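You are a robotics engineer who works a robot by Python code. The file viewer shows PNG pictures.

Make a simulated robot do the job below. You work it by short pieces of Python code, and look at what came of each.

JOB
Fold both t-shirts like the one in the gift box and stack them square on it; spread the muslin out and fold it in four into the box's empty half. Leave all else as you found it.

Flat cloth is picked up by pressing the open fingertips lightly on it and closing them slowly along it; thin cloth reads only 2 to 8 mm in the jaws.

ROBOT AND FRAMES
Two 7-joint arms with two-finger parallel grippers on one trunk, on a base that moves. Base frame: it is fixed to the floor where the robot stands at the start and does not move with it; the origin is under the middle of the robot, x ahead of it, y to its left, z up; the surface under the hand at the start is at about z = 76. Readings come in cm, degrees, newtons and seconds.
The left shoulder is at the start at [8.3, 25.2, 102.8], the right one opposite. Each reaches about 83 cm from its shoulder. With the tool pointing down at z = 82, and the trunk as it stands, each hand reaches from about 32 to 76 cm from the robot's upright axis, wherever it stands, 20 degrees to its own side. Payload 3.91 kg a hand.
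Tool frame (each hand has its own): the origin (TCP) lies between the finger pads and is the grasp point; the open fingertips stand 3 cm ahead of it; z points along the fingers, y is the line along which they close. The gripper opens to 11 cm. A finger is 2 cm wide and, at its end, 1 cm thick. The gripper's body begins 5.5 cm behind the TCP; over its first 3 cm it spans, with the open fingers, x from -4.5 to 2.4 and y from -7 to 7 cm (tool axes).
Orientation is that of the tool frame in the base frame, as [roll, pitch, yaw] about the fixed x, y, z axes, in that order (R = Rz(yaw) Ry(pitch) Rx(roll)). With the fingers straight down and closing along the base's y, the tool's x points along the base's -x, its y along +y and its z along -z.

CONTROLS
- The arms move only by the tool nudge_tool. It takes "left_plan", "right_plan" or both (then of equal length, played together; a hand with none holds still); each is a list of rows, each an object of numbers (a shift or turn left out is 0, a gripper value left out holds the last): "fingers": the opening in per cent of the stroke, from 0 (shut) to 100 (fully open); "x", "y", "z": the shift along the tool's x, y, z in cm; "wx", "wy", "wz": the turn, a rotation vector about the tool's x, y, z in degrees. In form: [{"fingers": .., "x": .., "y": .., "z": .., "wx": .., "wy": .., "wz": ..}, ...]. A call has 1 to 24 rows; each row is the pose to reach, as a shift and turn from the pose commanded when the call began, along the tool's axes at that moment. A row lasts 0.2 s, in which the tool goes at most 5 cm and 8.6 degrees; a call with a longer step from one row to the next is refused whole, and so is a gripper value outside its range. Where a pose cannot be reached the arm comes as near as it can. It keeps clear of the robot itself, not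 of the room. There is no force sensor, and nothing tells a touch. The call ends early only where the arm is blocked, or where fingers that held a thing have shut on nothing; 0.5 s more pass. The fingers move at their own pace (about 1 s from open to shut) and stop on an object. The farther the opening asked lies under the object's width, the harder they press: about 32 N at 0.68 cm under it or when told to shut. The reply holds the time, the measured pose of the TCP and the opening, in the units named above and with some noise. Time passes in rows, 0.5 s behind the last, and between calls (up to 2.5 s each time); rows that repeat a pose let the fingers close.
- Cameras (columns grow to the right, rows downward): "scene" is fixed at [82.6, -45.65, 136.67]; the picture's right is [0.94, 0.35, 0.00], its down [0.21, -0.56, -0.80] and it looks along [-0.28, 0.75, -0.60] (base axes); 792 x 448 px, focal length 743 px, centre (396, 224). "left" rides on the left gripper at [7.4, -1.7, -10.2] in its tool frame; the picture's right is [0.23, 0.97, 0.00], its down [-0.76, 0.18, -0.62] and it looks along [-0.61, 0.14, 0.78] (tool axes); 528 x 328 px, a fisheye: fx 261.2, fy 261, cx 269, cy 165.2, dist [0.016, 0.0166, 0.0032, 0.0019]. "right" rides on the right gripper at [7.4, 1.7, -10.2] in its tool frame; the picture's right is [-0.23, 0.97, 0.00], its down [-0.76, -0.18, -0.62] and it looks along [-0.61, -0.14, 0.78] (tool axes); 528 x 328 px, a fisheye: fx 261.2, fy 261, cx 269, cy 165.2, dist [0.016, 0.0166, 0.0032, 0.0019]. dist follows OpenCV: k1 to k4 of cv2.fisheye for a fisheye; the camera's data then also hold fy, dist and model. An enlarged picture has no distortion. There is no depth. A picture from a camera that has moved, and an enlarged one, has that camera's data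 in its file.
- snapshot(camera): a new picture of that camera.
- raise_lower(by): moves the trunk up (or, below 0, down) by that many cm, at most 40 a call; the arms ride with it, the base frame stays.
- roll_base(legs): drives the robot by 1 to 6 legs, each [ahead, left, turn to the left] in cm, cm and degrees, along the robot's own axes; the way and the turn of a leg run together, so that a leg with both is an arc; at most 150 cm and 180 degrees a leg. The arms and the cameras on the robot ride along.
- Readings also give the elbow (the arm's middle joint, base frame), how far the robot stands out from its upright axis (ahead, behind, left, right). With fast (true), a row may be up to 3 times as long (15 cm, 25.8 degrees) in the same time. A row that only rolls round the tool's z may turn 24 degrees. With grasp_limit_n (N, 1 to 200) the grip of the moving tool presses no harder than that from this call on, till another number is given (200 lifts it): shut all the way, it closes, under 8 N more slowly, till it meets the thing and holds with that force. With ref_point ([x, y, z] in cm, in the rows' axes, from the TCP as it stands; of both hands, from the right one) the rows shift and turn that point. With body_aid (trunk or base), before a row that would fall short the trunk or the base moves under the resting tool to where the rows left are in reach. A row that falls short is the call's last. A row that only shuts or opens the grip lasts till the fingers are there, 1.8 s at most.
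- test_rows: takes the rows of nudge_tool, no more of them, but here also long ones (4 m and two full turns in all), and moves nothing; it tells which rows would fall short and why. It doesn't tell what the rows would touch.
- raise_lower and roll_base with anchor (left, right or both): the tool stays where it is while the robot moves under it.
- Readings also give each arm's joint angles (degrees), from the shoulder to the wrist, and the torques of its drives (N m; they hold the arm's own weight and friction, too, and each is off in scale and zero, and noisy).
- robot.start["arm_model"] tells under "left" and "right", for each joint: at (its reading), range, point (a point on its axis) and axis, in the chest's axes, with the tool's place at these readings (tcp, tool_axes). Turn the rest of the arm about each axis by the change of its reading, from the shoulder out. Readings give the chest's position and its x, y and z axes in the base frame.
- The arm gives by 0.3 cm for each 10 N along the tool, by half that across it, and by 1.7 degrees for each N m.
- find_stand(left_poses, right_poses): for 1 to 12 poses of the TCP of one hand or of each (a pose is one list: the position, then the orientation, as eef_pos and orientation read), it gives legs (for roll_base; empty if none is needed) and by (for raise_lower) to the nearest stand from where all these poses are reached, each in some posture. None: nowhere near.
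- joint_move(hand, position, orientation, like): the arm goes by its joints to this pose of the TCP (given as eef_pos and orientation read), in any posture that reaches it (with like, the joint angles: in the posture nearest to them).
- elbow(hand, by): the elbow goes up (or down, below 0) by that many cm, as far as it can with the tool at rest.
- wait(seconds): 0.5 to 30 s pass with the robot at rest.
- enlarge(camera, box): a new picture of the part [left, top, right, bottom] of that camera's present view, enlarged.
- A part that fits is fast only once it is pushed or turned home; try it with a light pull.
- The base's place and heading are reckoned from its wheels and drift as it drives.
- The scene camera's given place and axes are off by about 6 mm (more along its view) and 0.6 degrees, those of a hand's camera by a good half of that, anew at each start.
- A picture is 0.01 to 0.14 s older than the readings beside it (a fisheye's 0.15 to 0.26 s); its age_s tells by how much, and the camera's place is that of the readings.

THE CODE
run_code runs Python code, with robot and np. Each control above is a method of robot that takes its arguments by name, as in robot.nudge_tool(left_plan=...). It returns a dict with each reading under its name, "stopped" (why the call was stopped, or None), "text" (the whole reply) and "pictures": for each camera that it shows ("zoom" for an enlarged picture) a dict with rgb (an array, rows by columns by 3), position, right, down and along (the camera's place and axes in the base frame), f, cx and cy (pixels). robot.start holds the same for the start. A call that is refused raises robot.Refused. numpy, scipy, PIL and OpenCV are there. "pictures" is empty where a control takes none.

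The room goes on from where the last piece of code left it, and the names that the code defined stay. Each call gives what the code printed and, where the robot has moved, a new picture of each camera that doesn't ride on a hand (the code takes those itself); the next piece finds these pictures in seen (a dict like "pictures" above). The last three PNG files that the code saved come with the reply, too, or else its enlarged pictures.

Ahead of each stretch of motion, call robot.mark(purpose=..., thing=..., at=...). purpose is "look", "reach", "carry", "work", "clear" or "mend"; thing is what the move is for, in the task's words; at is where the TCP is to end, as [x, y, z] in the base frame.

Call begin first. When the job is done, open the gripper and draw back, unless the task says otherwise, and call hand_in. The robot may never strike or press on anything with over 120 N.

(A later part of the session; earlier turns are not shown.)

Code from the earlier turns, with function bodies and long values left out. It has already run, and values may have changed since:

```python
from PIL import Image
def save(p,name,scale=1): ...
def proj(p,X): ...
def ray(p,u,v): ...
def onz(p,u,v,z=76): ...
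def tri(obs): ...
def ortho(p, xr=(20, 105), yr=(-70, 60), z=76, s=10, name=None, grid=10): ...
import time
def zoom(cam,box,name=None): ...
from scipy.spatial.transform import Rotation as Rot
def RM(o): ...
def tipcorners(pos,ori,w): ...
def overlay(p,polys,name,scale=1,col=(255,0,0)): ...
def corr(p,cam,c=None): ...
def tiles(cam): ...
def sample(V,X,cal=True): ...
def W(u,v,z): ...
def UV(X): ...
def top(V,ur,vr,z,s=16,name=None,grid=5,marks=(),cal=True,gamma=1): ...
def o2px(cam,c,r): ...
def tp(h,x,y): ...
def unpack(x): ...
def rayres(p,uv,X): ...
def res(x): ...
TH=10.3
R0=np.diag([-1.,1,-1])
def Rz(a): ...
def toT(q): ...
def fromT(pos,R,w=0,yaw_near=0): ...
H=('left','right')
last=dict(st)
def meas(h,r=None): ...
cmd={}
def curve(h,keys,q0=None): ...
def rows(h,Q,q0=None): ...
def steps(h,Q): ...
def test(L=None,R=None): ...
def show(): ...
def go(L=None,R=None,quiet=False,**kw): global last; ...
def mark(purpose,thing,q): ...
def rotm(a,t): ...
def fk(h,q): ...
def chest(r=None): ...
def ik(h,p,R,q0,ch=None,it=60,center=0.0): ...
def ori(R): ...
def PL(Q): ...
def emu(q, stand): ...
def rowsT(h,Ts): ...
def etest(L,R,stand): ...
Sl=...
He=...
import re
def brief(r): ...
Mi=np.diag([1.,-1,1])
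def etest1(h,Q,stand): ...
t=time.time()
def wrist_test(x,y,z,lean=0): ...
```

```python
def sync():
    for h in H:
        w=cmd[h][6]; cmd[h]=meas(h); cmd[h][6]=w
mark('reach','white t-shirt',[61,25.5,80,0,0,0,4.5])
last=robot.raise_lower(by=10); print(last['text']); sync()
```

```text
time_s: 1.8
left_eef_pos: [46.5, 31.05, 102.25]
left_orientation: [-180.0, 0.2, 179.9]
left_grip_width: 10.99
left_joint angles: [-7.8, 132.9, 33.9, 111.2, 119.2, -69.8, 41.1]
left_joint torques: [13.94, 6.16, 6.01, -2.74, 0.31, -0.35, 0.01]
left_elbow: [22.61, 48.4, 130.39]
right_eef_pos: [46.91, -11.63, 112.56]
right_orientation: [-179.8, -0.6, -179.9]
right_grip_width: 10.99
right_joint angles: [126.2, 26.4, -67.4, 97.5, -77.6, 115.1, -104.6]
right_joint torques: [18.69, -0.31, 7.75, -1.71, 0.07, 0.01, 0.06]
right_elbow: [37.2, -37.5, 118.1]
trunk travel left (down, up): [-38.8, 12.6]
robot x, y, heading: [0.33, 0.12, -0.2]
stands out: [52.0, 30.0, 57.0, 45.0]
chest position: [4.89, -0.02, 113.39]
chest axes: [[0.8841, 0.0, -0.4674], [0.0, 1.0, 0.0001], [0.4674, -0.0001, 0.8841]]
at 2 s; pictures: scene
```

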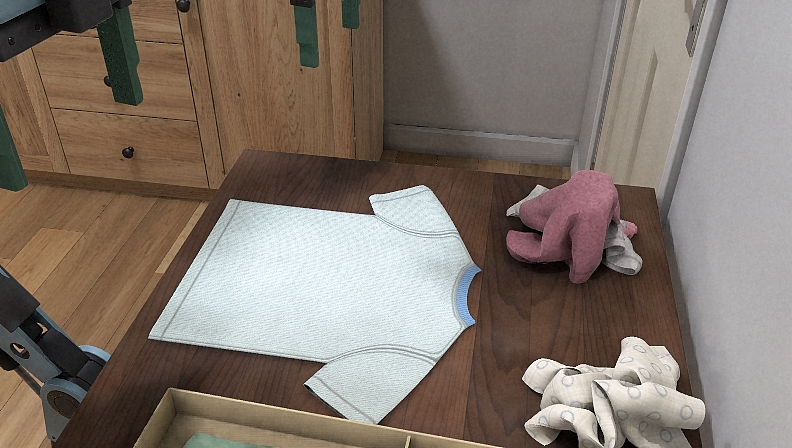

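```python
V1={c:tiles(c) for c in ['left','right']}
top(V1['right'],(30,100),(-50,35),77,s=14,name='o0.png')
top(V1['left'],(25,100),(-45,45),77,s=14,name='o1.png')
zoom('left',[0,0,528,328],'z1.png')
for bh in (-20,-25,-30):
    for bu in (10,13,16):
        o=[]
        for bv in (14,16,18,20,22,24):
            s_=(bu,bv,bh,0)
            a=[etest1('left',Sl[:4],s_),etest1('right',He[:4],s_),etest1('left',Sl[5:],s_),etest1('right',He[5:],s_)]
            o.append(f'{bv}:'+''.join('.' if x=='ok' else x[0] for x in a))
        print('h',bh,'u',bu,' '.join(o))
```

```text
h -20 u 10 14:.... 16:..B. 18:B.B. 20:B.B. 22:B.B. 24:B.B.
h -20 u 13 14:.... 16:.... 18:..B. 20:B.B. 22:B.B. 24:B.B.
h -20 u 16 14:.... 16:.... 18:..B. 20:B.B. 22:B.B. 24:B.B.
h -25 u 10 14:...B 16:...B 18:.... 20:..B. 22:X.B. 24:X.B.
h -25 u 13 14:...B 16:...B 18:.... 20:..B. 22:..B. 24:B.B.
h -25 u 16 14:.B.B 16:...B 18:.... 20:.... 22:..B. 24:B.B.
h -30 u 10 14:.B.B 16:.B.B 18:...B 20:.... 22:..B. 24:..B.
h -30 u 13 14:.B.B 16:.B.B 18:...B 20:.... 22:.... 24:..B.
h -30 u 16 14:.B.B 16:.B.B 18:...B 20:.... 22:.... 24:..B.
at 2 s; pictures: scene, o0.png, o1.png, z1.png
```

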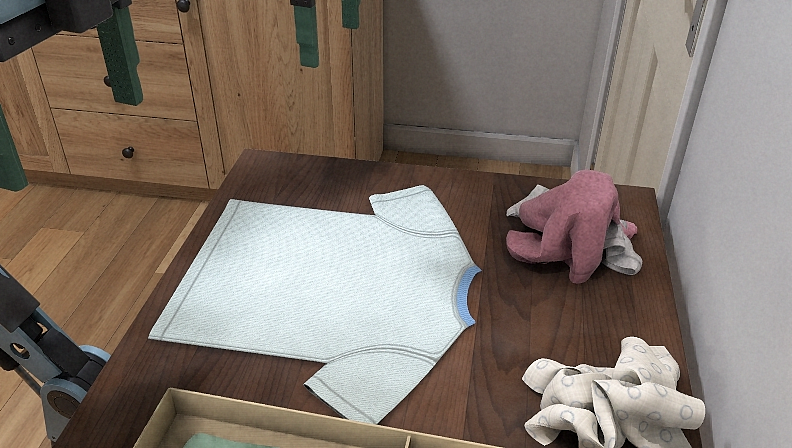

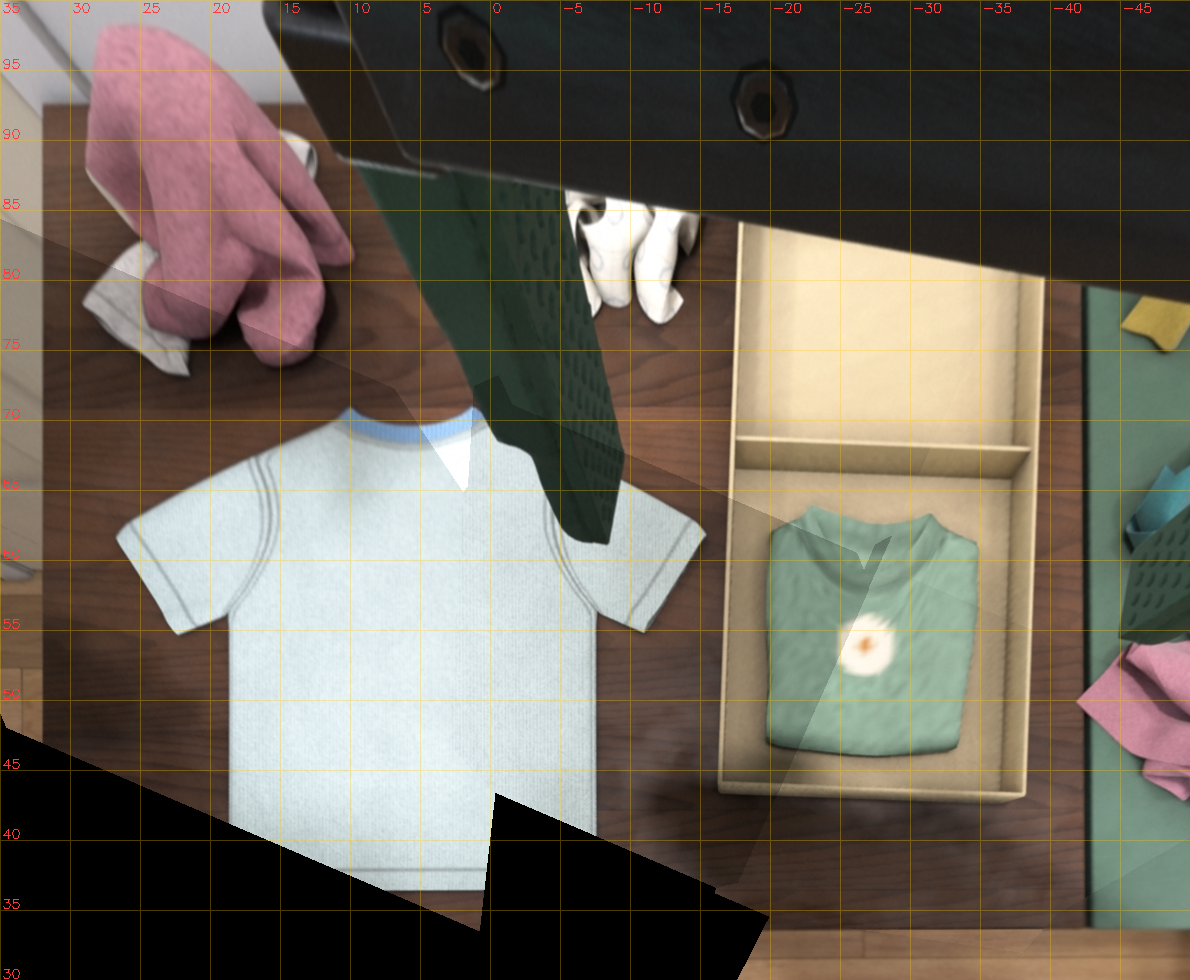

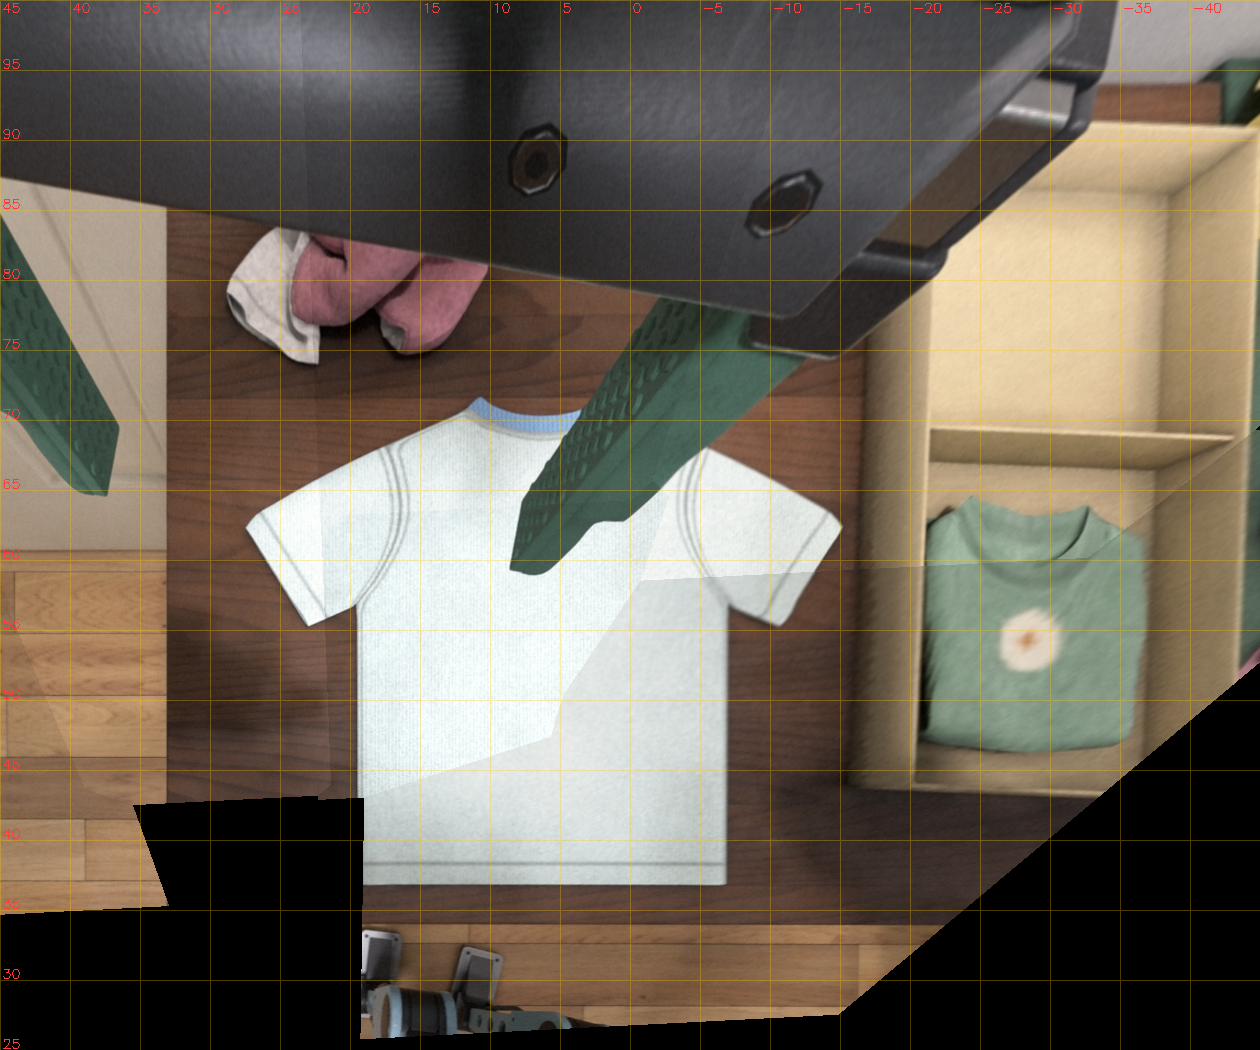

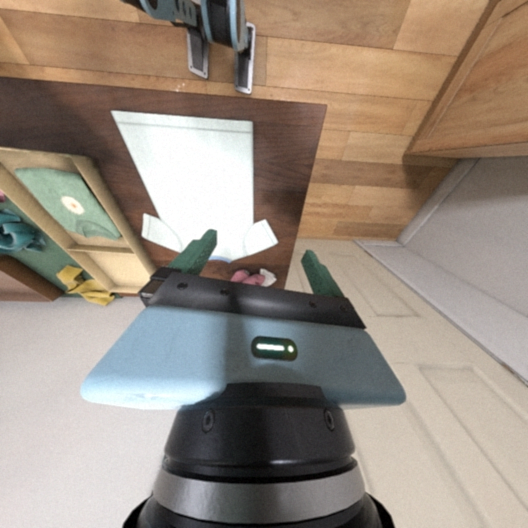

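```python
def standnow():
    bx,by,bh=last['robot x, y, heading']; a=UV([bx,by,0]); return np.array([a[0],a[1],bh-TH])
def leg_to(su,sv,sh):
    bx,by,bh=last['robot x, y, heading']; d=(Rz(-bh)@(W(su,sv,0)-[bx,by,0]))[:2]; th=np.radians(sh+TH-bh)
    if abs(th)>1e-4:
        Vm=np.array([[np.sin(th),-(1-np.cos(th))],[1-np.cos(th),np.sin(th)]])/th; d=np.linalg.solve(Vm,d)
    return [float(d[0]),float(d[1]),float(np.degrees(th))]
def drive(su,sv,sh,**kw):
    global last
    lg=leg_to(su,sv,sh); print('leg',np.round(lg,1))
    last=robot.roll_base(legs=[lg],**kw); print(last['stopped']); sync(); print('stand',standnow()); show()
drive(13.5,18,-25)
V2={c:tiles(c) for c in ['left','right']}
top(V2['right'],(30,100),(-45,40),76.3,s=14,name='o0.png')
top(V2['left'],(30,100),(-45,40),76.3,s=14,name='o1.png')
zoom('left',[0,0,528,328],'z1.png');
```

```text
leg [  7.1  21.2 -14.5]
stopped in leg 1: the robot was blocked (the scanner: something stands in the base's way); the commanded pose is now the measured one
stand [ 10.69  15.04 -21.9 ]
left at [ 65.25  26.5   99.36 -22.1   -0.24   0.21  10.99] err [0. 0. 0. 0. 0. 0.]
    q [-7.7, 132.9, 33.9, 111.2, 119.2, -69.9, 41.1] tau [13.7, 6.33, 5.79, -3.31, 0.23, -0.27, -0.14] elbow [ 49.52  51.58 130.41]
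right at [ 49.55 -13.2  109.68 -22.     0.54  -0.    10.99] err [0. 0. 0. 0. 0. 0.]
    q [126.4, 26.4, -67.4, 97.5, -77.5, 115.2, -104.6] tau [18.41, 0.12, 7.24, -1.98, -0.01, -0.11, 0.03] elbow [ 30.88 -33.56 118.18]
t 8.0 chest [12.4, 15.79, 113.37] base [7.83, 16.71, -11.6]
at 8 s; pictures: scene, o0.png, o1.png, z1.png
```

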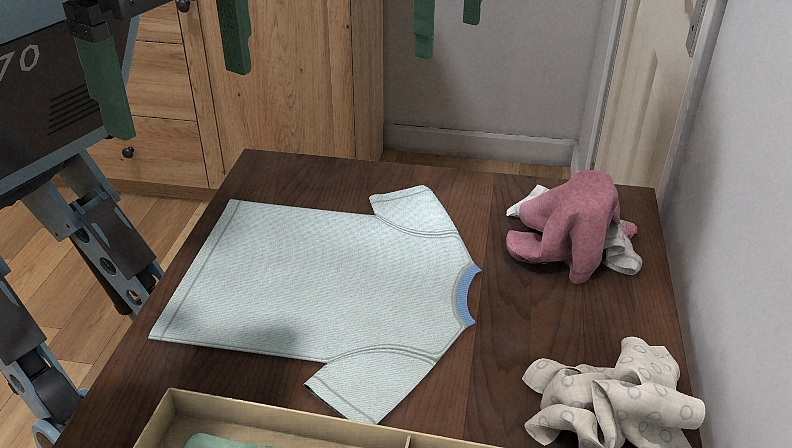

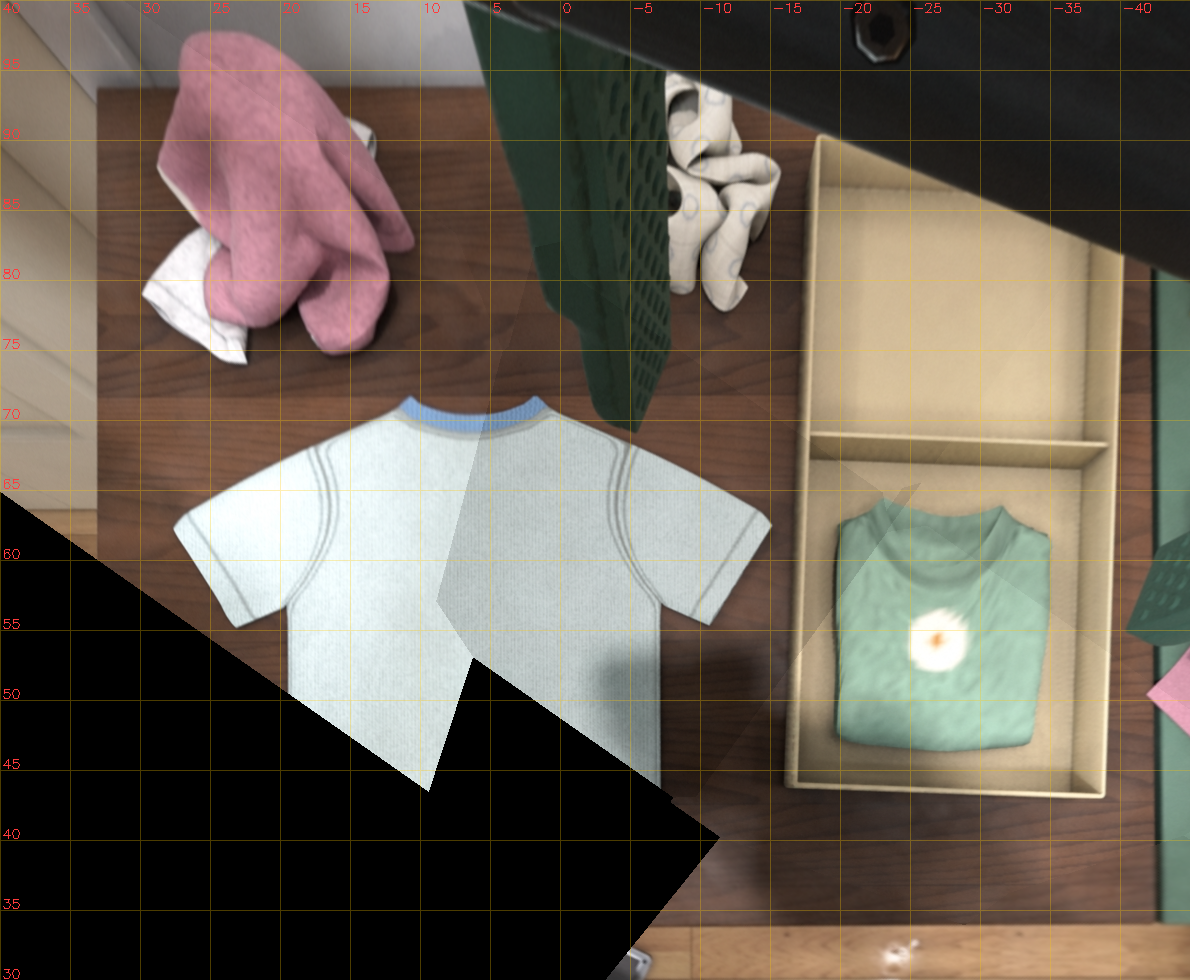

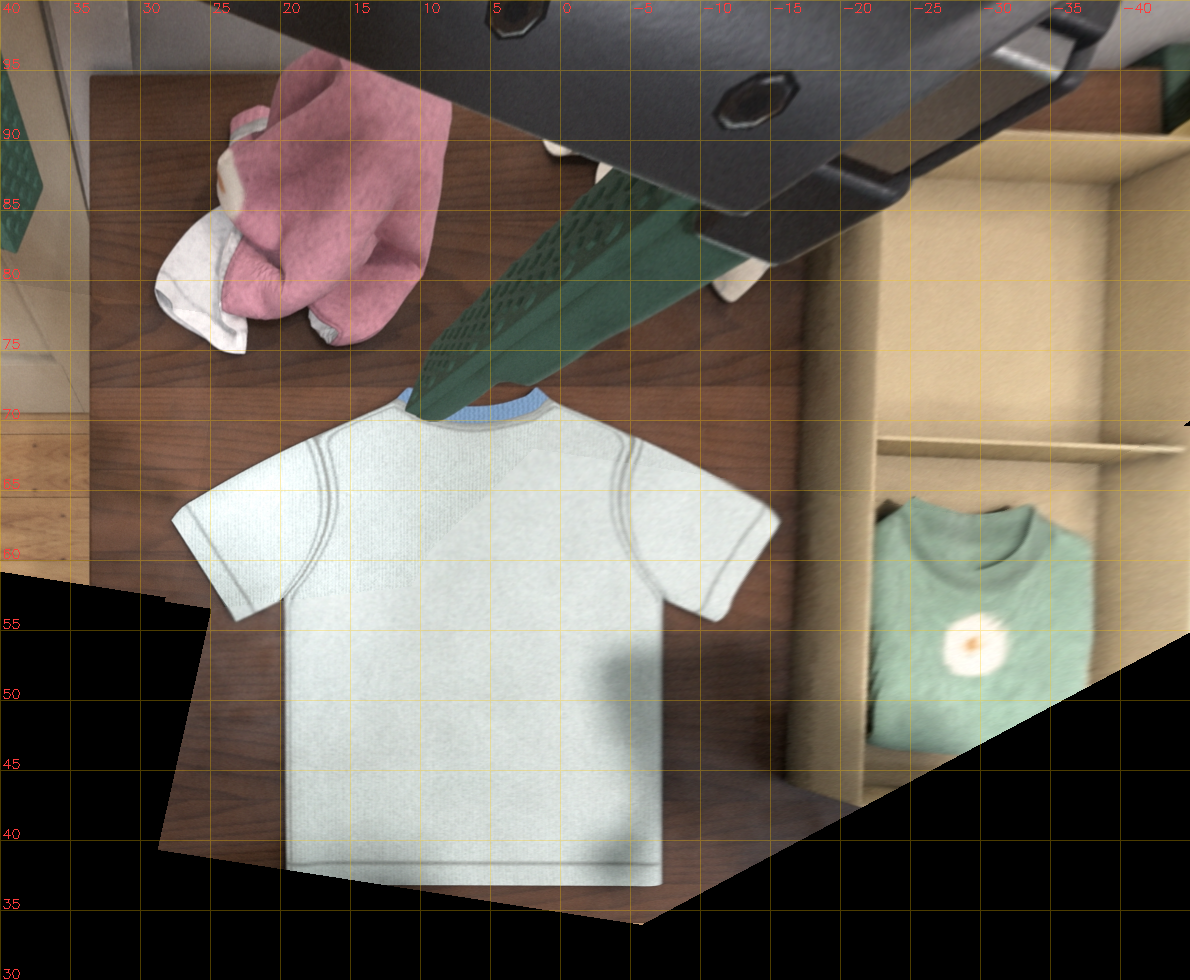

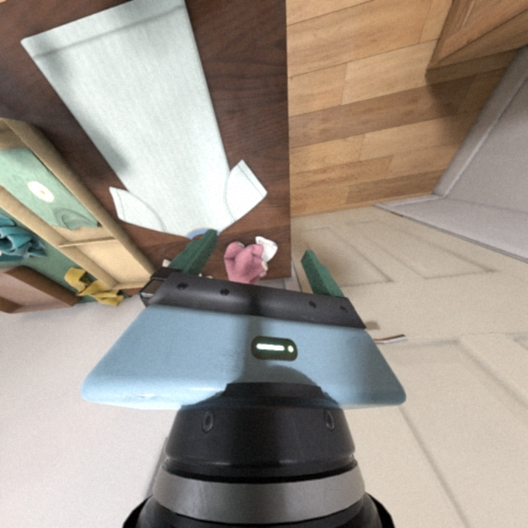

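```python
s_=(*standnow(),0)
print([etest1('left',Sl[:4],s_),etest1('right',He[:4],s_),etest1('left',Sl[5:],s_),etest1('right',He[5:],s_)])
q=[61,25.4,82,0,0,0,4.5]; p,R_=toT(q)
for q0 in ([60,30,-40,50,110,-80,46],[80,40,-60,50,110,-80,46],[100,40,-80,50,110,-80,46],[120,30,-100,50,110,-80,46],[60,20,0,50,170,-100,0]):
    a,e,m,Ps=ik('left',p,R_,q0,center=0.3); print(a,round(e,2),round(m),UV(Ps[3]))
    qa=np.array(last['left_joint angles']); cp,cR=chest()
    path=np.array([UV(cR@fk('left',qa+(a-qa)*t)[0]+cp) for t in np.linspace(0,1,7)]); print(path.T)
```

```text
['ok', 'ok', 'ok', 'ok']
[ 96.38  61.05 -79.94 119.64  76.72 -87.4   80.01] 0.0 24 [ 52.79  55.09 106.05]
[[ 65.26  66.79  65.35  63.51  62.3   61.5   61.  ]
 [ 26.51  38.15  44.81  45.07  40.03  32.48  25.4 ]
 [102.35 102.31  98.45  92.61  87.61  85.09  85.  ]]
[ 98.2   61.18 -82.12 119.64  77.19 -86.48  80.22] 0.0 24 [ 52.91  55.08 106.53]
[[ 65.26  66.8   65.34  63.49  62.28  61.47  61.  ]
 [ 26.51  38.23  44.88  45.03  39.87  32.3   25.4 ]
 [102.35 102.33  98.43  92.54  87.55  85.07  85.  ]]
[106.48  61.39 -92.03 119.64  79.26 -82.31  81.1 ] 0.0 24 [ 53.38  54.95 108.67]
[[ 65.26  66.84  65.27  63.41  62.18  61.3   61.  ]
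 [ 26.51  38.6   45.19  44.79  39.01  31.4   25.4 ]
 [102.35 102.4   98.26  92.15  87.23  84.97  85.  ]]
[ 124.67   59.29 -114.    119.64   83.93  -72.54   82.57] 0.0 24 [ 54.26  53.98 113.52]
[[ 65.26  66.9   65.1   63.2   61.81  60.64  61.  ]
 [ 26.51  39.42  45.52  43.36  35.97  28.58  25.4 ]
 [102.35 102.38  97.49  90.88  86.31  84.64  85.  ]]
[ 94.84  60.9  -78.09 119.64  76.31 -88.2   79.82] 0.0 24 [ 52.69  55.08 105.63]
[[ 65.26  66.78  65.36  63.52  62.31  61.52  61.  ]
 [ 26.51  38.08  44.75  45.09  40.15  32.62  25.4 ]
 [102.35 102.3   98.47  92.67  87.66  85.11  85.  ]]
at 8 s; pictures: scene
```

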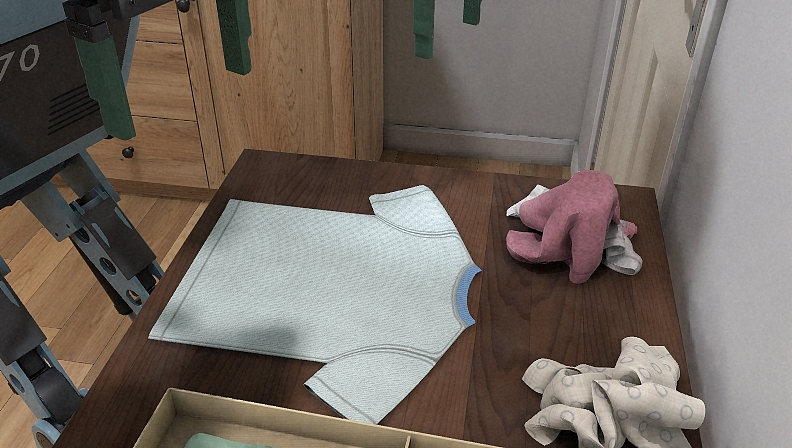

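```python
def jmove(h,q,like=None):
    global last
    p,R_=toT(q); kw={} if like is None else {'like':[float(x) for x in like]}
    last=robot.joint_move(hand=h,position=[float(x) for x in p],orientation=[float(x) for x in ori(R_)],**kw)
    w=cmd[h][6]; cmd[h]=np.array(q,float); cmd[h][6]=w
    if last['stopped']: print('STOPPED',last['stopped']); sync()
    show()
mark('reach','white t-shirt, left sleeve',[61,25.4,84,0,0,0])
jmove('left',[61,25.4,84,0,0,0,11],[106,61,-92,120,79,-82,81])
Lk=curve('left',[(8,[61,25.4,81,0,0,0,4.5]),(14,[61,25.4,79,0,0,0,4.5])])
Rk=curve('right',[(10,[39.3,16.5,84,0,0,0,4.5]),(14,[39,18.4,79,0,0,0,4.5])])
print(steps('right',Rk)); test(Lk,Rk);
```

```text
left at [61.05 25.38 84.    0.1  -0.1   0.1  10.99] err [ 0.05 -0.02  0.    0.1  -0.1   0.1 ]
    q [105.3, 61.9, -87.0, 120.6, 80.7, -86.0, 81.0] tau [13.47, 1.99, 6.87, 1.54, 0.22, -0.33, -0.13] elbow [ 53.23  55.17 108.61]
right at [ 49.54 -13.19 109.69 -22.     0.54  -0.    10.99] err [-0.01  0.01  0.01  0.    0.    0.  ]
    q [126.4, 26.4, -67.3, 97.5, -77.5, 115.2, -104.6] tau [18.52, -0.72, 7.78, -2.04, -0.05, -0.1, 0.1] elbow [ 30.88 -33.56 118.18]
t 12.9 chest [12.4, 15.8, 113.36] base [7.83, 16.72, -11.6]
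(np.float64(5.706542687615572), np.float64(3.2568459259836806))
every row is in reach
at 13 s; pictures: scene
```

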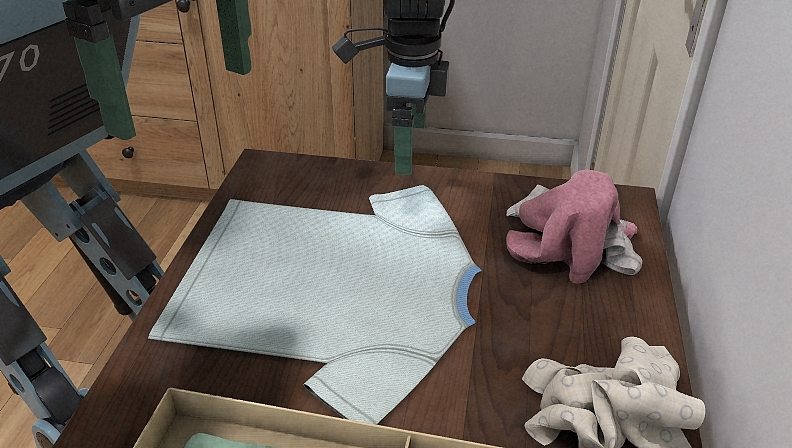

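```python
mark('reach','white t-shirt, left side',[39,18.4,78,0,0,0])
go([(10,[61,25.4,81,0,0,0,4.5]),(18,[61,25.4,78,0,0,0,4.5])],[(13,[39.3,16.5,83,0,0,0,4.0]),(18,[39,18.4,78,0,0,0,4.0])])
def near(cam,cu,cv_,r=7,z=76.3,s=36,name=None,marks=()):
    base=robot.snapshot(camera=cam)['pictures'][cam]
    P=proj(corr(base,cam),np.array([W(cu+a,cv_+b,z) for a in(-r,r) for b in (-r,r)]))
    h,w=base['rgb'].shape[:2]
    box=[max(P[:,0].min(),0),max(P[:,1].min(),0),min(P[:,0].max(),w),min(P[:,1].max(),h)]
    V={'cam':cam,'base':base,'tiles':[zoom(cam,box)]}
    return top(V,(cu-r,cu+r),(cv_-r,cv_+r),z,s=s,name=name,grid=1 if r<5 else 2 if r<9 else 5,marks=marks)
def cat(ims,name):
    h=max(i.shape[0] for i in ims)
    Image.fromarray(np.hstack([np.pad(i,((0,h-i.shape[0]),(0,4),(0,0))) for i in ims])).save(name)
cat([near('left',61,25),near('right',39,18)],'o0.png')
zoom('scene',[190,130,470,270],'z1.png');
```

```text
left at [61.02 25.4  78.02  0.1  -0.1  -0.1   4.4 ] err [ 0.02 -0.    0.02  0.1  -0.1  -0.1 ]
    q [98.9, 60.2, -89.6, 117.4, 73.9, -80.2, 80.6] tau [13.43, 2.56, 6.77, 2.35, 0.24, -0.25, -0.04] elbow [ 53.22  54.56 106.12]
right at [38.93 18.33 77.97  0.1   0.1   0.    4.1 ] err [-0.07 -0.07 -0.03  0.1   0.1   0.  ]
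    q [111.1, -15.6, -107.4, 102.5, -99.9, 76.3, -81.9] tau [13.34, -1.04, 8.0, 0.43, -0.15, -0.17, -0.01] elbow [ 40.3  -11.48 107.7 ]
t 16.9 chest [12.41, 15.78, 113.27] base [7.83, 16.71, -11.6]
at 17 s; pictures: scene, o0.png, z1.png
```

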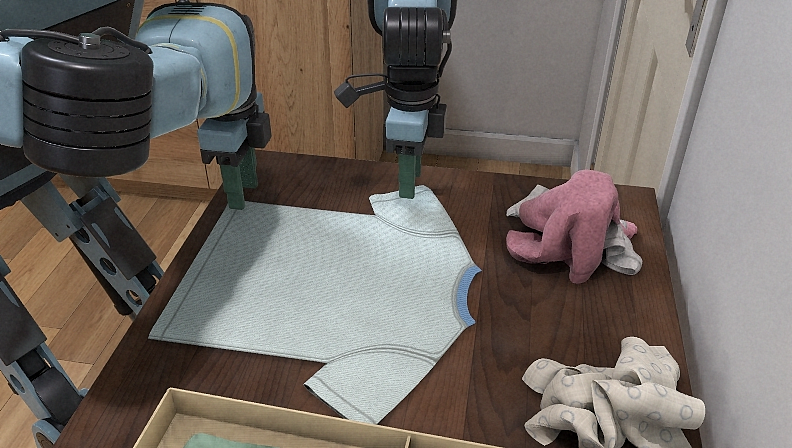

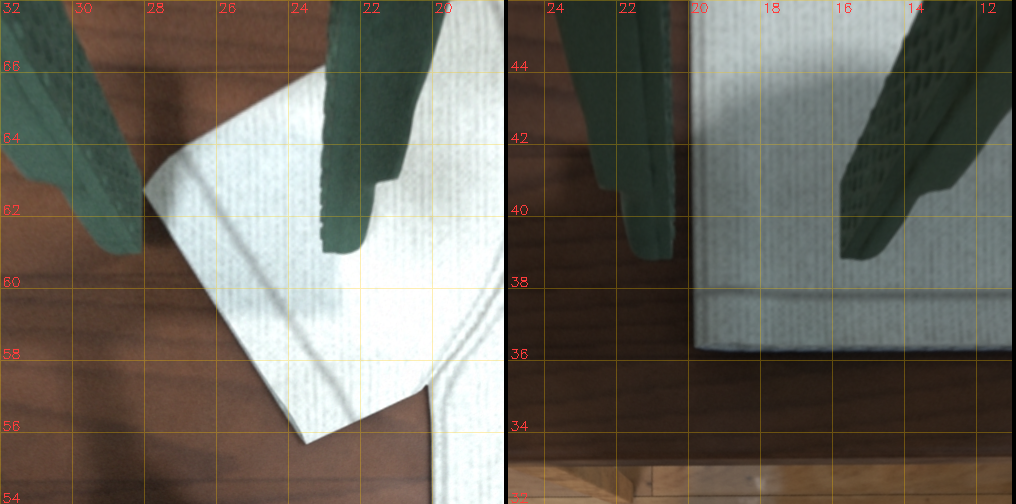

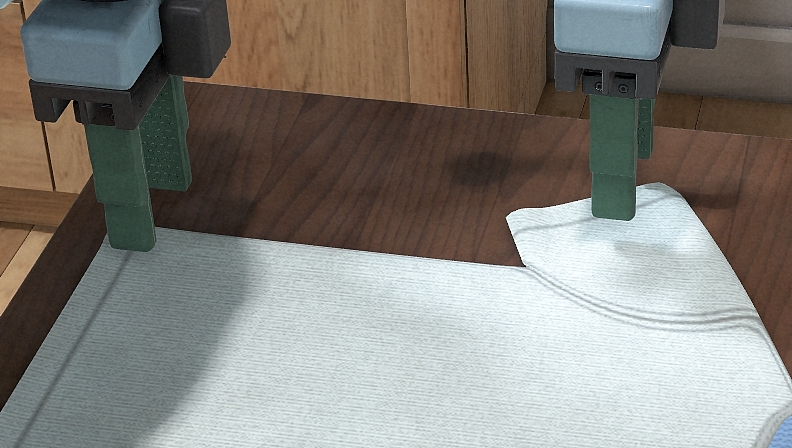

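```python
go([(3,[61.9,26.1,76.8,0,0,0,4.0]),(6,[61.9,26.1,76.0,0,0,0,4.0])],[(3,[38.6,18.6,76.8,0,0,0,3.4]),(6,[38.6,18.6,76.0,0,0,0,3.4])])
cat([near('left',62,26),near('right',39,18)],'o0.png')
zoom('scene',[190,130,470,270],'z1.png');
```

```text
left at [61.96 26.04 76.18 -0.   -0.4   0.5   4.  ] err [ 0.06 -0.06  0.18 -0.   -0.4   0.5 ]
    q [96.9, 60.5, -90.0, 114.7, 72.4, -77.4, 78.2] tau [10.93, 3.67, 5.01, 1.45, 0.24, -0.44, -0.09] elbow [ 52.86  54.83 105.49]
right at [38.59 18.57 76.01  0.1   0.1   0.    3.4 ] err [-0.01 -0.03  0.01  0.1   0.1   0.  ]
    q [109.2, -16.3, -109.8, 101.2, -101.9, 74.9, -81.6] tau [13.4, -2.24, 7.91, 0.86, 0.06, -0.14, 0.08] elbow [ 40.17 -11.05 106.6 ]
t 18.6 chest [12.38, 15.76, 113.28] base [7.83, 16.71, -11.6]
at 19 s; pictures: scene, o0.png, z1.png
```

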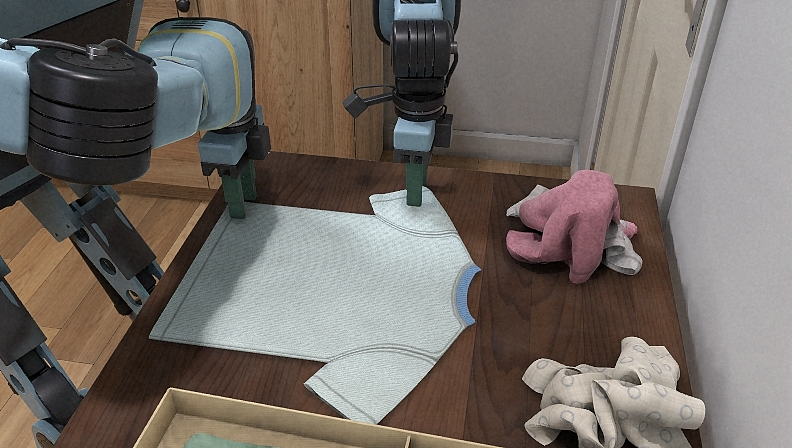

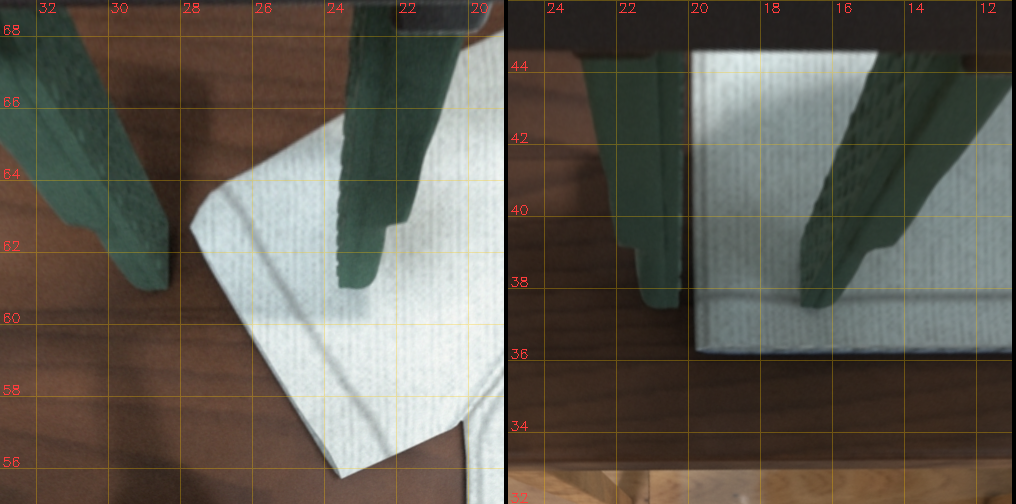

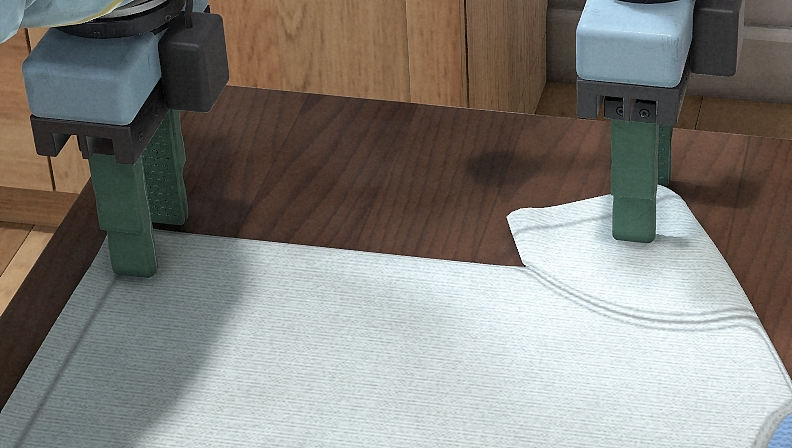

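```python
go(None,[(2,[38.6,18.6,75.55,0,0,0,3.4])])
```

```text
left at [61.95 26.04 76.19 -0.   -0.4   0.5   4.02] err [ 0.05 -0.06  0.19 -0.   -0.4   0.5 ]
    q [96.9, 60.5, -90.0, 114.7, 72.4, -77.3, 78.2] tau [11.07, 3.5, 5.08, 1.68, 0.27, -0.45, -0.09] elbow [ 52.86  54.83 105.49]
right at [38.61 18.58 75.92  0.1  -0.    0.1   3.4 ] err [ 0.01 -0.02  0.37  0.1  -0.    0.1 ]
    q [109.1, -16.5, -109.9, 101.0, -102.0, 74.9, -81.6] tau [10.46, -2.0, 4.56, -0.41, -0.01, -0.51, -0.03] elbow [ 40.09 -10.93 106.61]
t 19.2 chest [12.36, 15.75, 113.29] base [7.83, 16.71, -11.6]
at 19 s; pictures: scene
```

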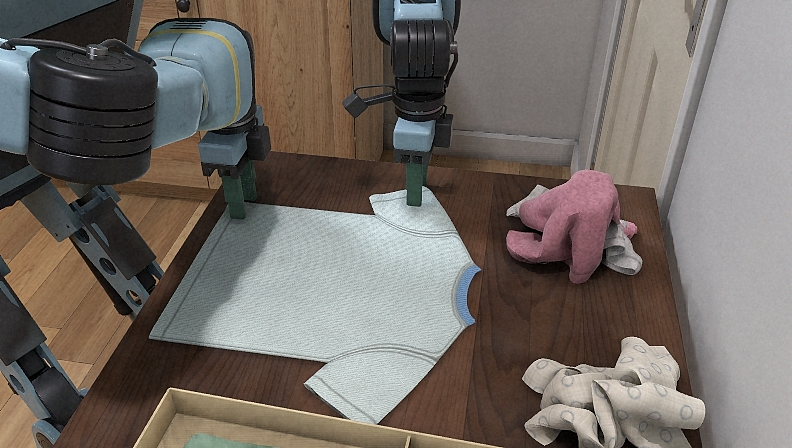

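```python
ZT={'left':76.19,'right':75.93}
def closing(h,shift=(0,0),z=None,n=6,hold=3):
    q0=cmd[h].copy(); z=q0[2] if z is None else z; Q=[]
    ws=list(np.linspace(q0[6],1.4,n+1)[1:])+[0]*hold
    for i,w in enumerate(ws):
        f=1-w/q0[6]; q=q0.copy(); q[0]+=shift[0]*f; q[1]+=shift[1]*f; q[2]=z; q[6]=w; Q.append(q)
    return np.array(Q)
go(closing('left',(0,-1.2),76.0),closing('right',(0,-1.1),75.72))
cat([near('left',62,25),near('right',39,18)],'o0.png')
zoom('scene',[190,130,470,270],'z1.png');
```

```text
left at [61.89 24.96 76.21  0.2  -0.1  -0.2   0.46] err [-0.01  0.06  0.21  0.2  -0.1  -0.2 ]
    q [97.7, 58.1, -91.0, 113.5, 72.6, -78.0, 79.6] tau [12.29, 2.29, 5.27, 2.53, 0.32, -0.06, -0.16] elbow [ 53.57  53.68 105.49]
right at [38.56 17.66 75.94 -0.1  -0.3   0.    0.49] err [-0.04  0.16  0.22 -0.1  -0.3   0.  ]
    q [109.3, -14.9, -110.3, 102.8, -102.8, 74.4, -81.0] tau [12.78, -0.32, 5.9, 0.77, 0.12, 0.25, -0.01] elbow [ 40.14 -11.86 106.8 ]
t 21.1 chest [12.32, 15.81, 113.44] base [7.83, 16.72, -11.6]
at 21 s; pictures: scene, o0.png, z1.png
```

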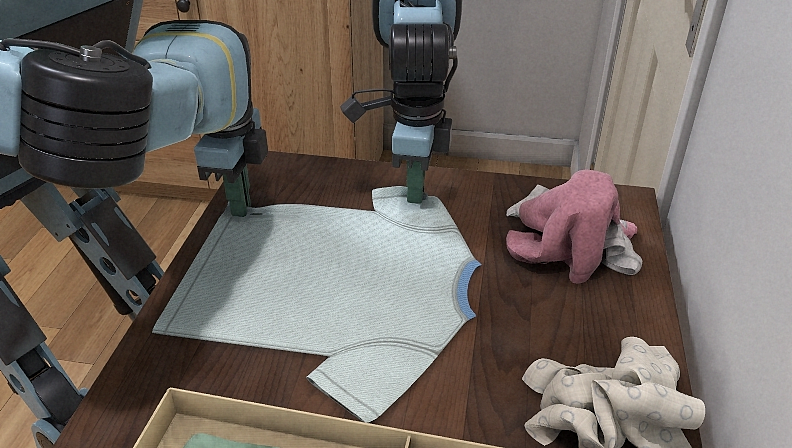

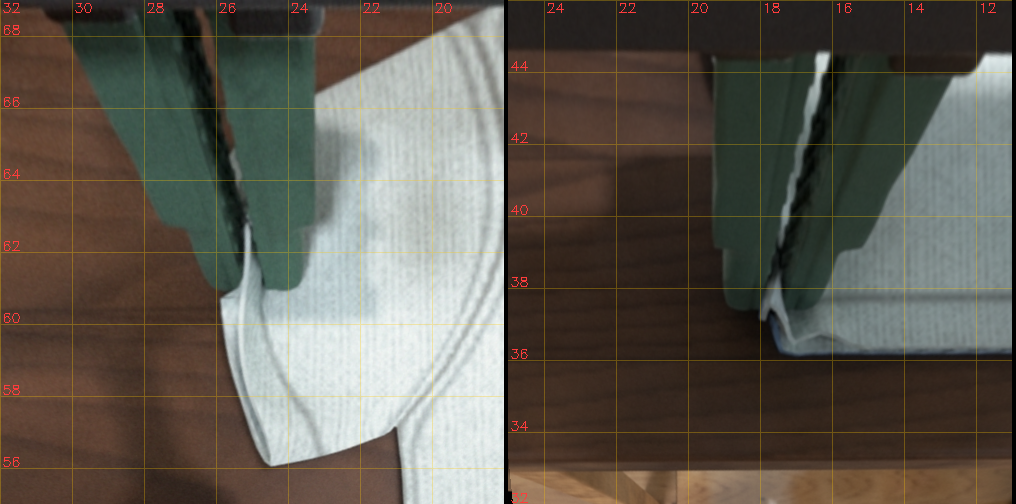

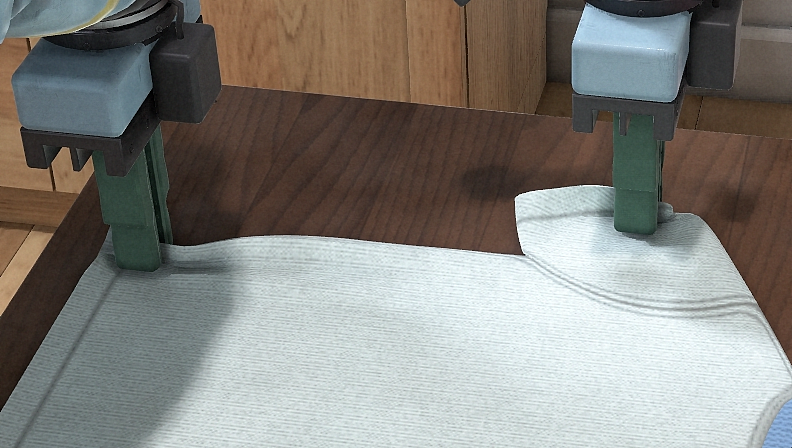

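```python
mark('work','white t-shirt, fold left side',[61.9,4.2,77.8,0,0,-35])
Lk=curve('left',[(4,[61.9,23.0,80.5,0,0,-3,0]),(10,[61.9,14.6,85.5,0,0,-17,0]),(16,[61.9,6.0,81,0,0,-31,0]),(20,[61.9,4.2,77.9,0,0,-35,0])])
Rk=curve('right',[(4,[38.6,17.0,78.0,0,0,-5,0]),(10,[38.6,14.2,80.0,0,0,-22,0]),(16,[38.6,11.5,78.8,0,0,-40,0]),(20,[38.6,10.9,77.6,0,0,-45,0])])
r=test(Lk,Rk)
if 'every row' in r['text']: go(Lk,Rk)
def sc(name='o0.png',ur=(30,80),vr=(-20,35),z=76.5,s=20,marks=(),grid=5):
    base=robot.snapshot(camera='scene')['pictures']['scene']
    P=proj(corr(base,'scene'),np.array([W(a,b,z) for a in ur for b in vr]))
    x0,y0=np.maximum(P.min(0),0); x1,y1=np.minimum(P.max(0),[792,448]); xm,ym=(x0+x1)/2,(y0+y1)/2
    T=[zoom('scene',[x0,y0,x1,y1])]
    return top({'cam':'scene','base':base,'tiles':T},ur,vr,z,s=s,name=name,marks=marks,grid=grid)
sc(); zoom('scene',[140,150,500,370],'z1.png'); cat([near('left',62,8,10,s=26),near('right',40,12,7)],'o1.png')
```

```text
every row is in reach
left at [ 61.92   4.23  77.91   0.13  -0.03 -35.1    0.43] err [ 0.02  0.03  0.01  0.13 -0.03 -0.1 ]
    q [109.1, -2.7, -108.9, 55.8, 87.9, -104.6, 81.9] tau [20.5, -1.04, 4.92, -0.37, 0.23, -0.93, -0.15] elbow [ 54.7   19.73 106.4 ]
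right at [ 38.59  10.86  77.55  -0.04   0.08 -45.1    0.3 ] err [-0.01 -0.04 -0.05 -0.04  0.08 -0.1 ]
    q [97.9, 26.8, -106.7, 119.8, -102.3, 34.7, -113.1] tau [14.32, -0.47, 7.58, 2.45, 0.13, -0.84, 0.02] elbow [ 29.25 -33.06 101.  ]
t 25.8 chest [12.39, 15.77, 113.32] base [7.83, 16.71, -11.6]
at 26 s; pictures: scene, o0.png, z1.png, o1.png
```

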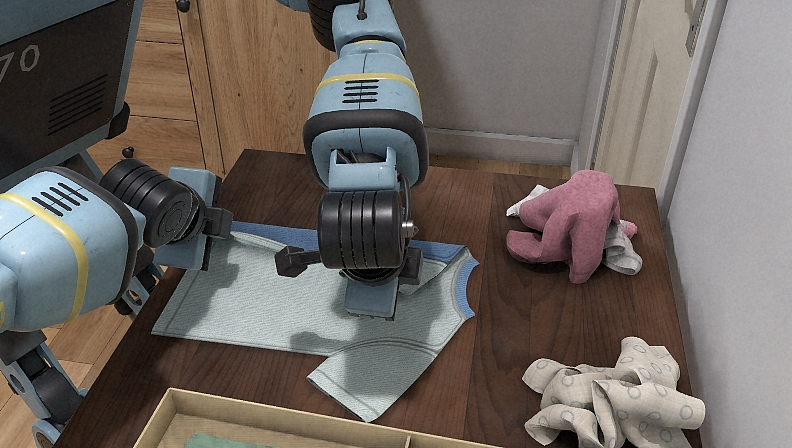

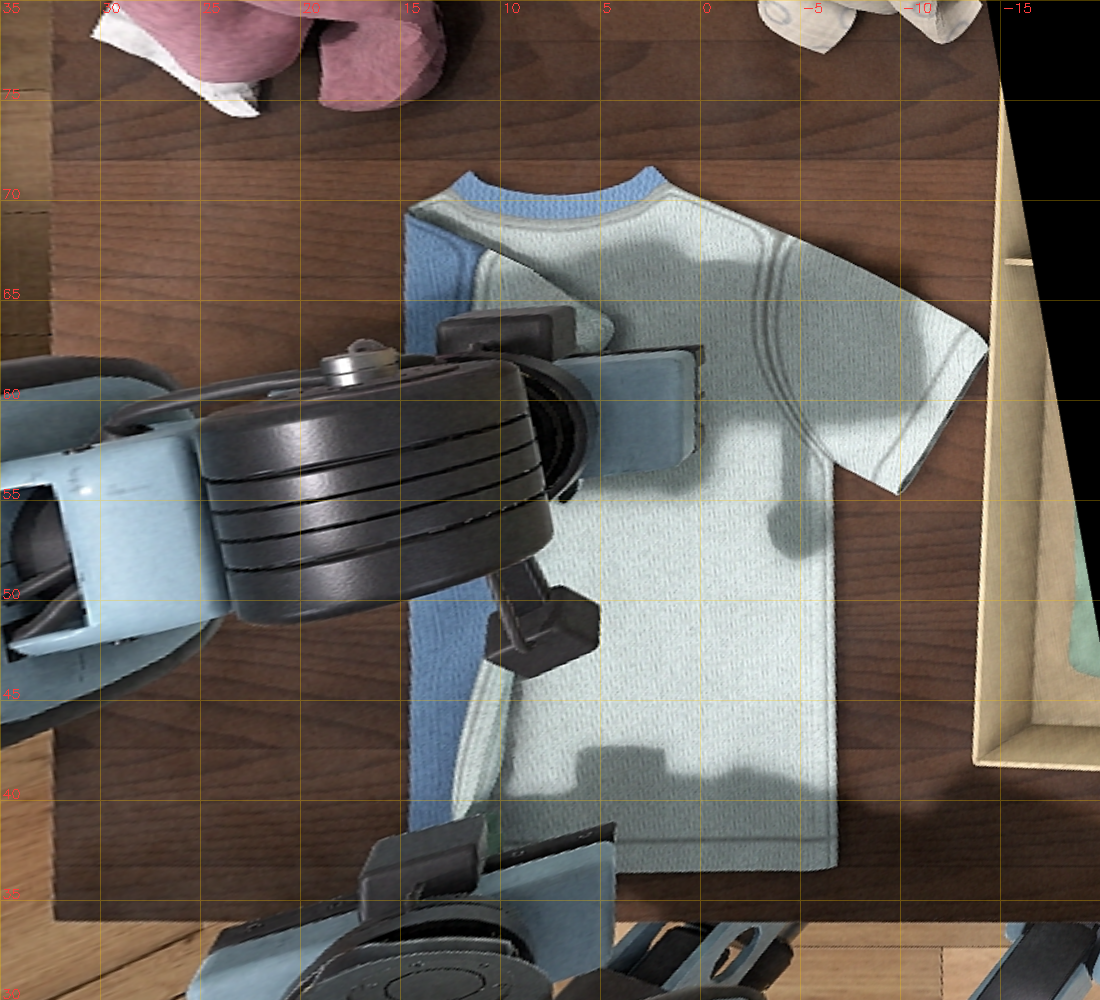

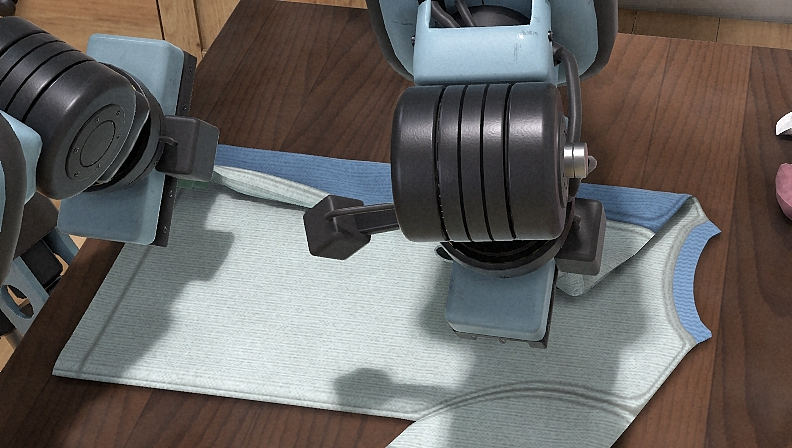

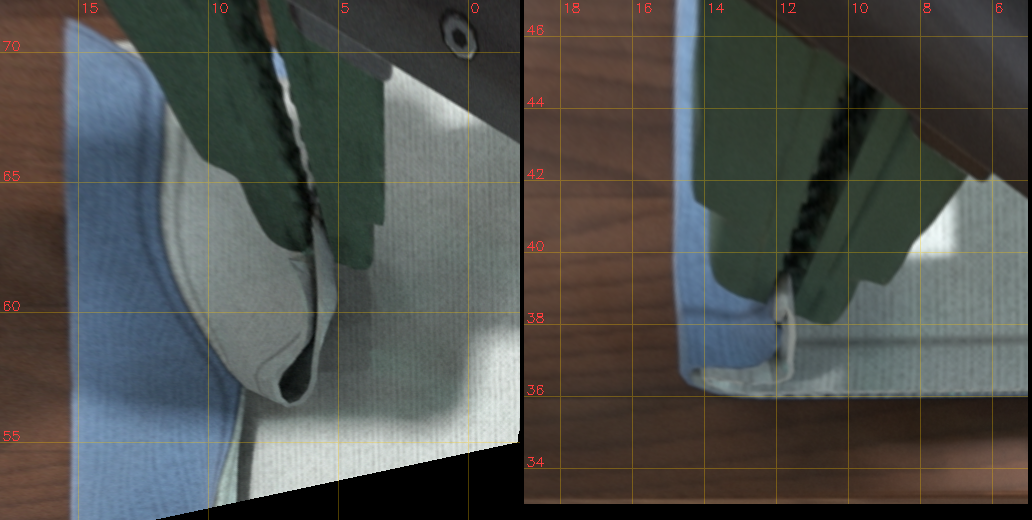

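```python
mark('clear','white t-shirt, left flap',[61.9,0,80,0,0,-30])
go([(2,[61.9,4.0,78.1,0,0,-35,1.6]),(4,[61.9,3.2,78.1,0,0,-33,1.8]),(8,[61.9,-0.8,78.2,0,0,-22,1.8])],
   [(2,[38.6,10.7,77.9,0,0,-45,1.6]),(4,[38.6,10.0,77.9,0,0,-43,1.8]),(8,[38.6,6.5,78.0,0,0,-30,1.8])],quiet=True)
mark('reach','white t-shirt, right side',[62,-12,79,0,0,0])
Lk=curve('left',[(5,[62,-7,82,0,0,-6,3.6]),(10,[62.1,-11.6,79,0,0,0,3.6])]);Rk=curve('right',[(5,[38.6,0,81,0,0,-10,3.4]),(10,[38.4,-5,78,0,0,0,3.4])])
r=test(Lk,Rk)
if 'every row' in r['text']: go(Lk,Rk)
sc(); cat([near('left',62,-12),near('right',39,-5)],'o1.png'); cat([near('left',60,5,14,s=20),near('right',45,7,14,s=20)],'o2.png')
```

```text
every row is in reach
left at [ 62.1  -11.59  79.09  -0.1   -0.    -0.1    3.43] err [-0.    0.01  0.09 -0.1  -0.   -0.1 ]
    q [108.6, -7.1, -97.2, 48.8, 87.0, -79.5, 78.6] tau [20.4, -1.49, 4.63, 0.43, 0.13, -0.1, -0.16] elbow [ 53.26  17.36 106.9 ]
right at [38.43 -5.03 78.01  0.1  -0.    0.1   3.51] err [ 0.03 -0.03  0.01  0.1  -0.    0.1 ]
    q [118.5, 24.3, -115.8, 126.8, -105.4, 69.6, -96.9] tau [15.2, -0.3, 6.49, 0.28, 0.07, -0.18, 0.08] elbow [ 32.14 -32.89 111.51]
t 30.3 chest [12.4, 15.78, 113.41] base [7.83, 16.72, -11.6]
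at 30 s; pictures: scene, o0.png, o1.png, o2.png
```

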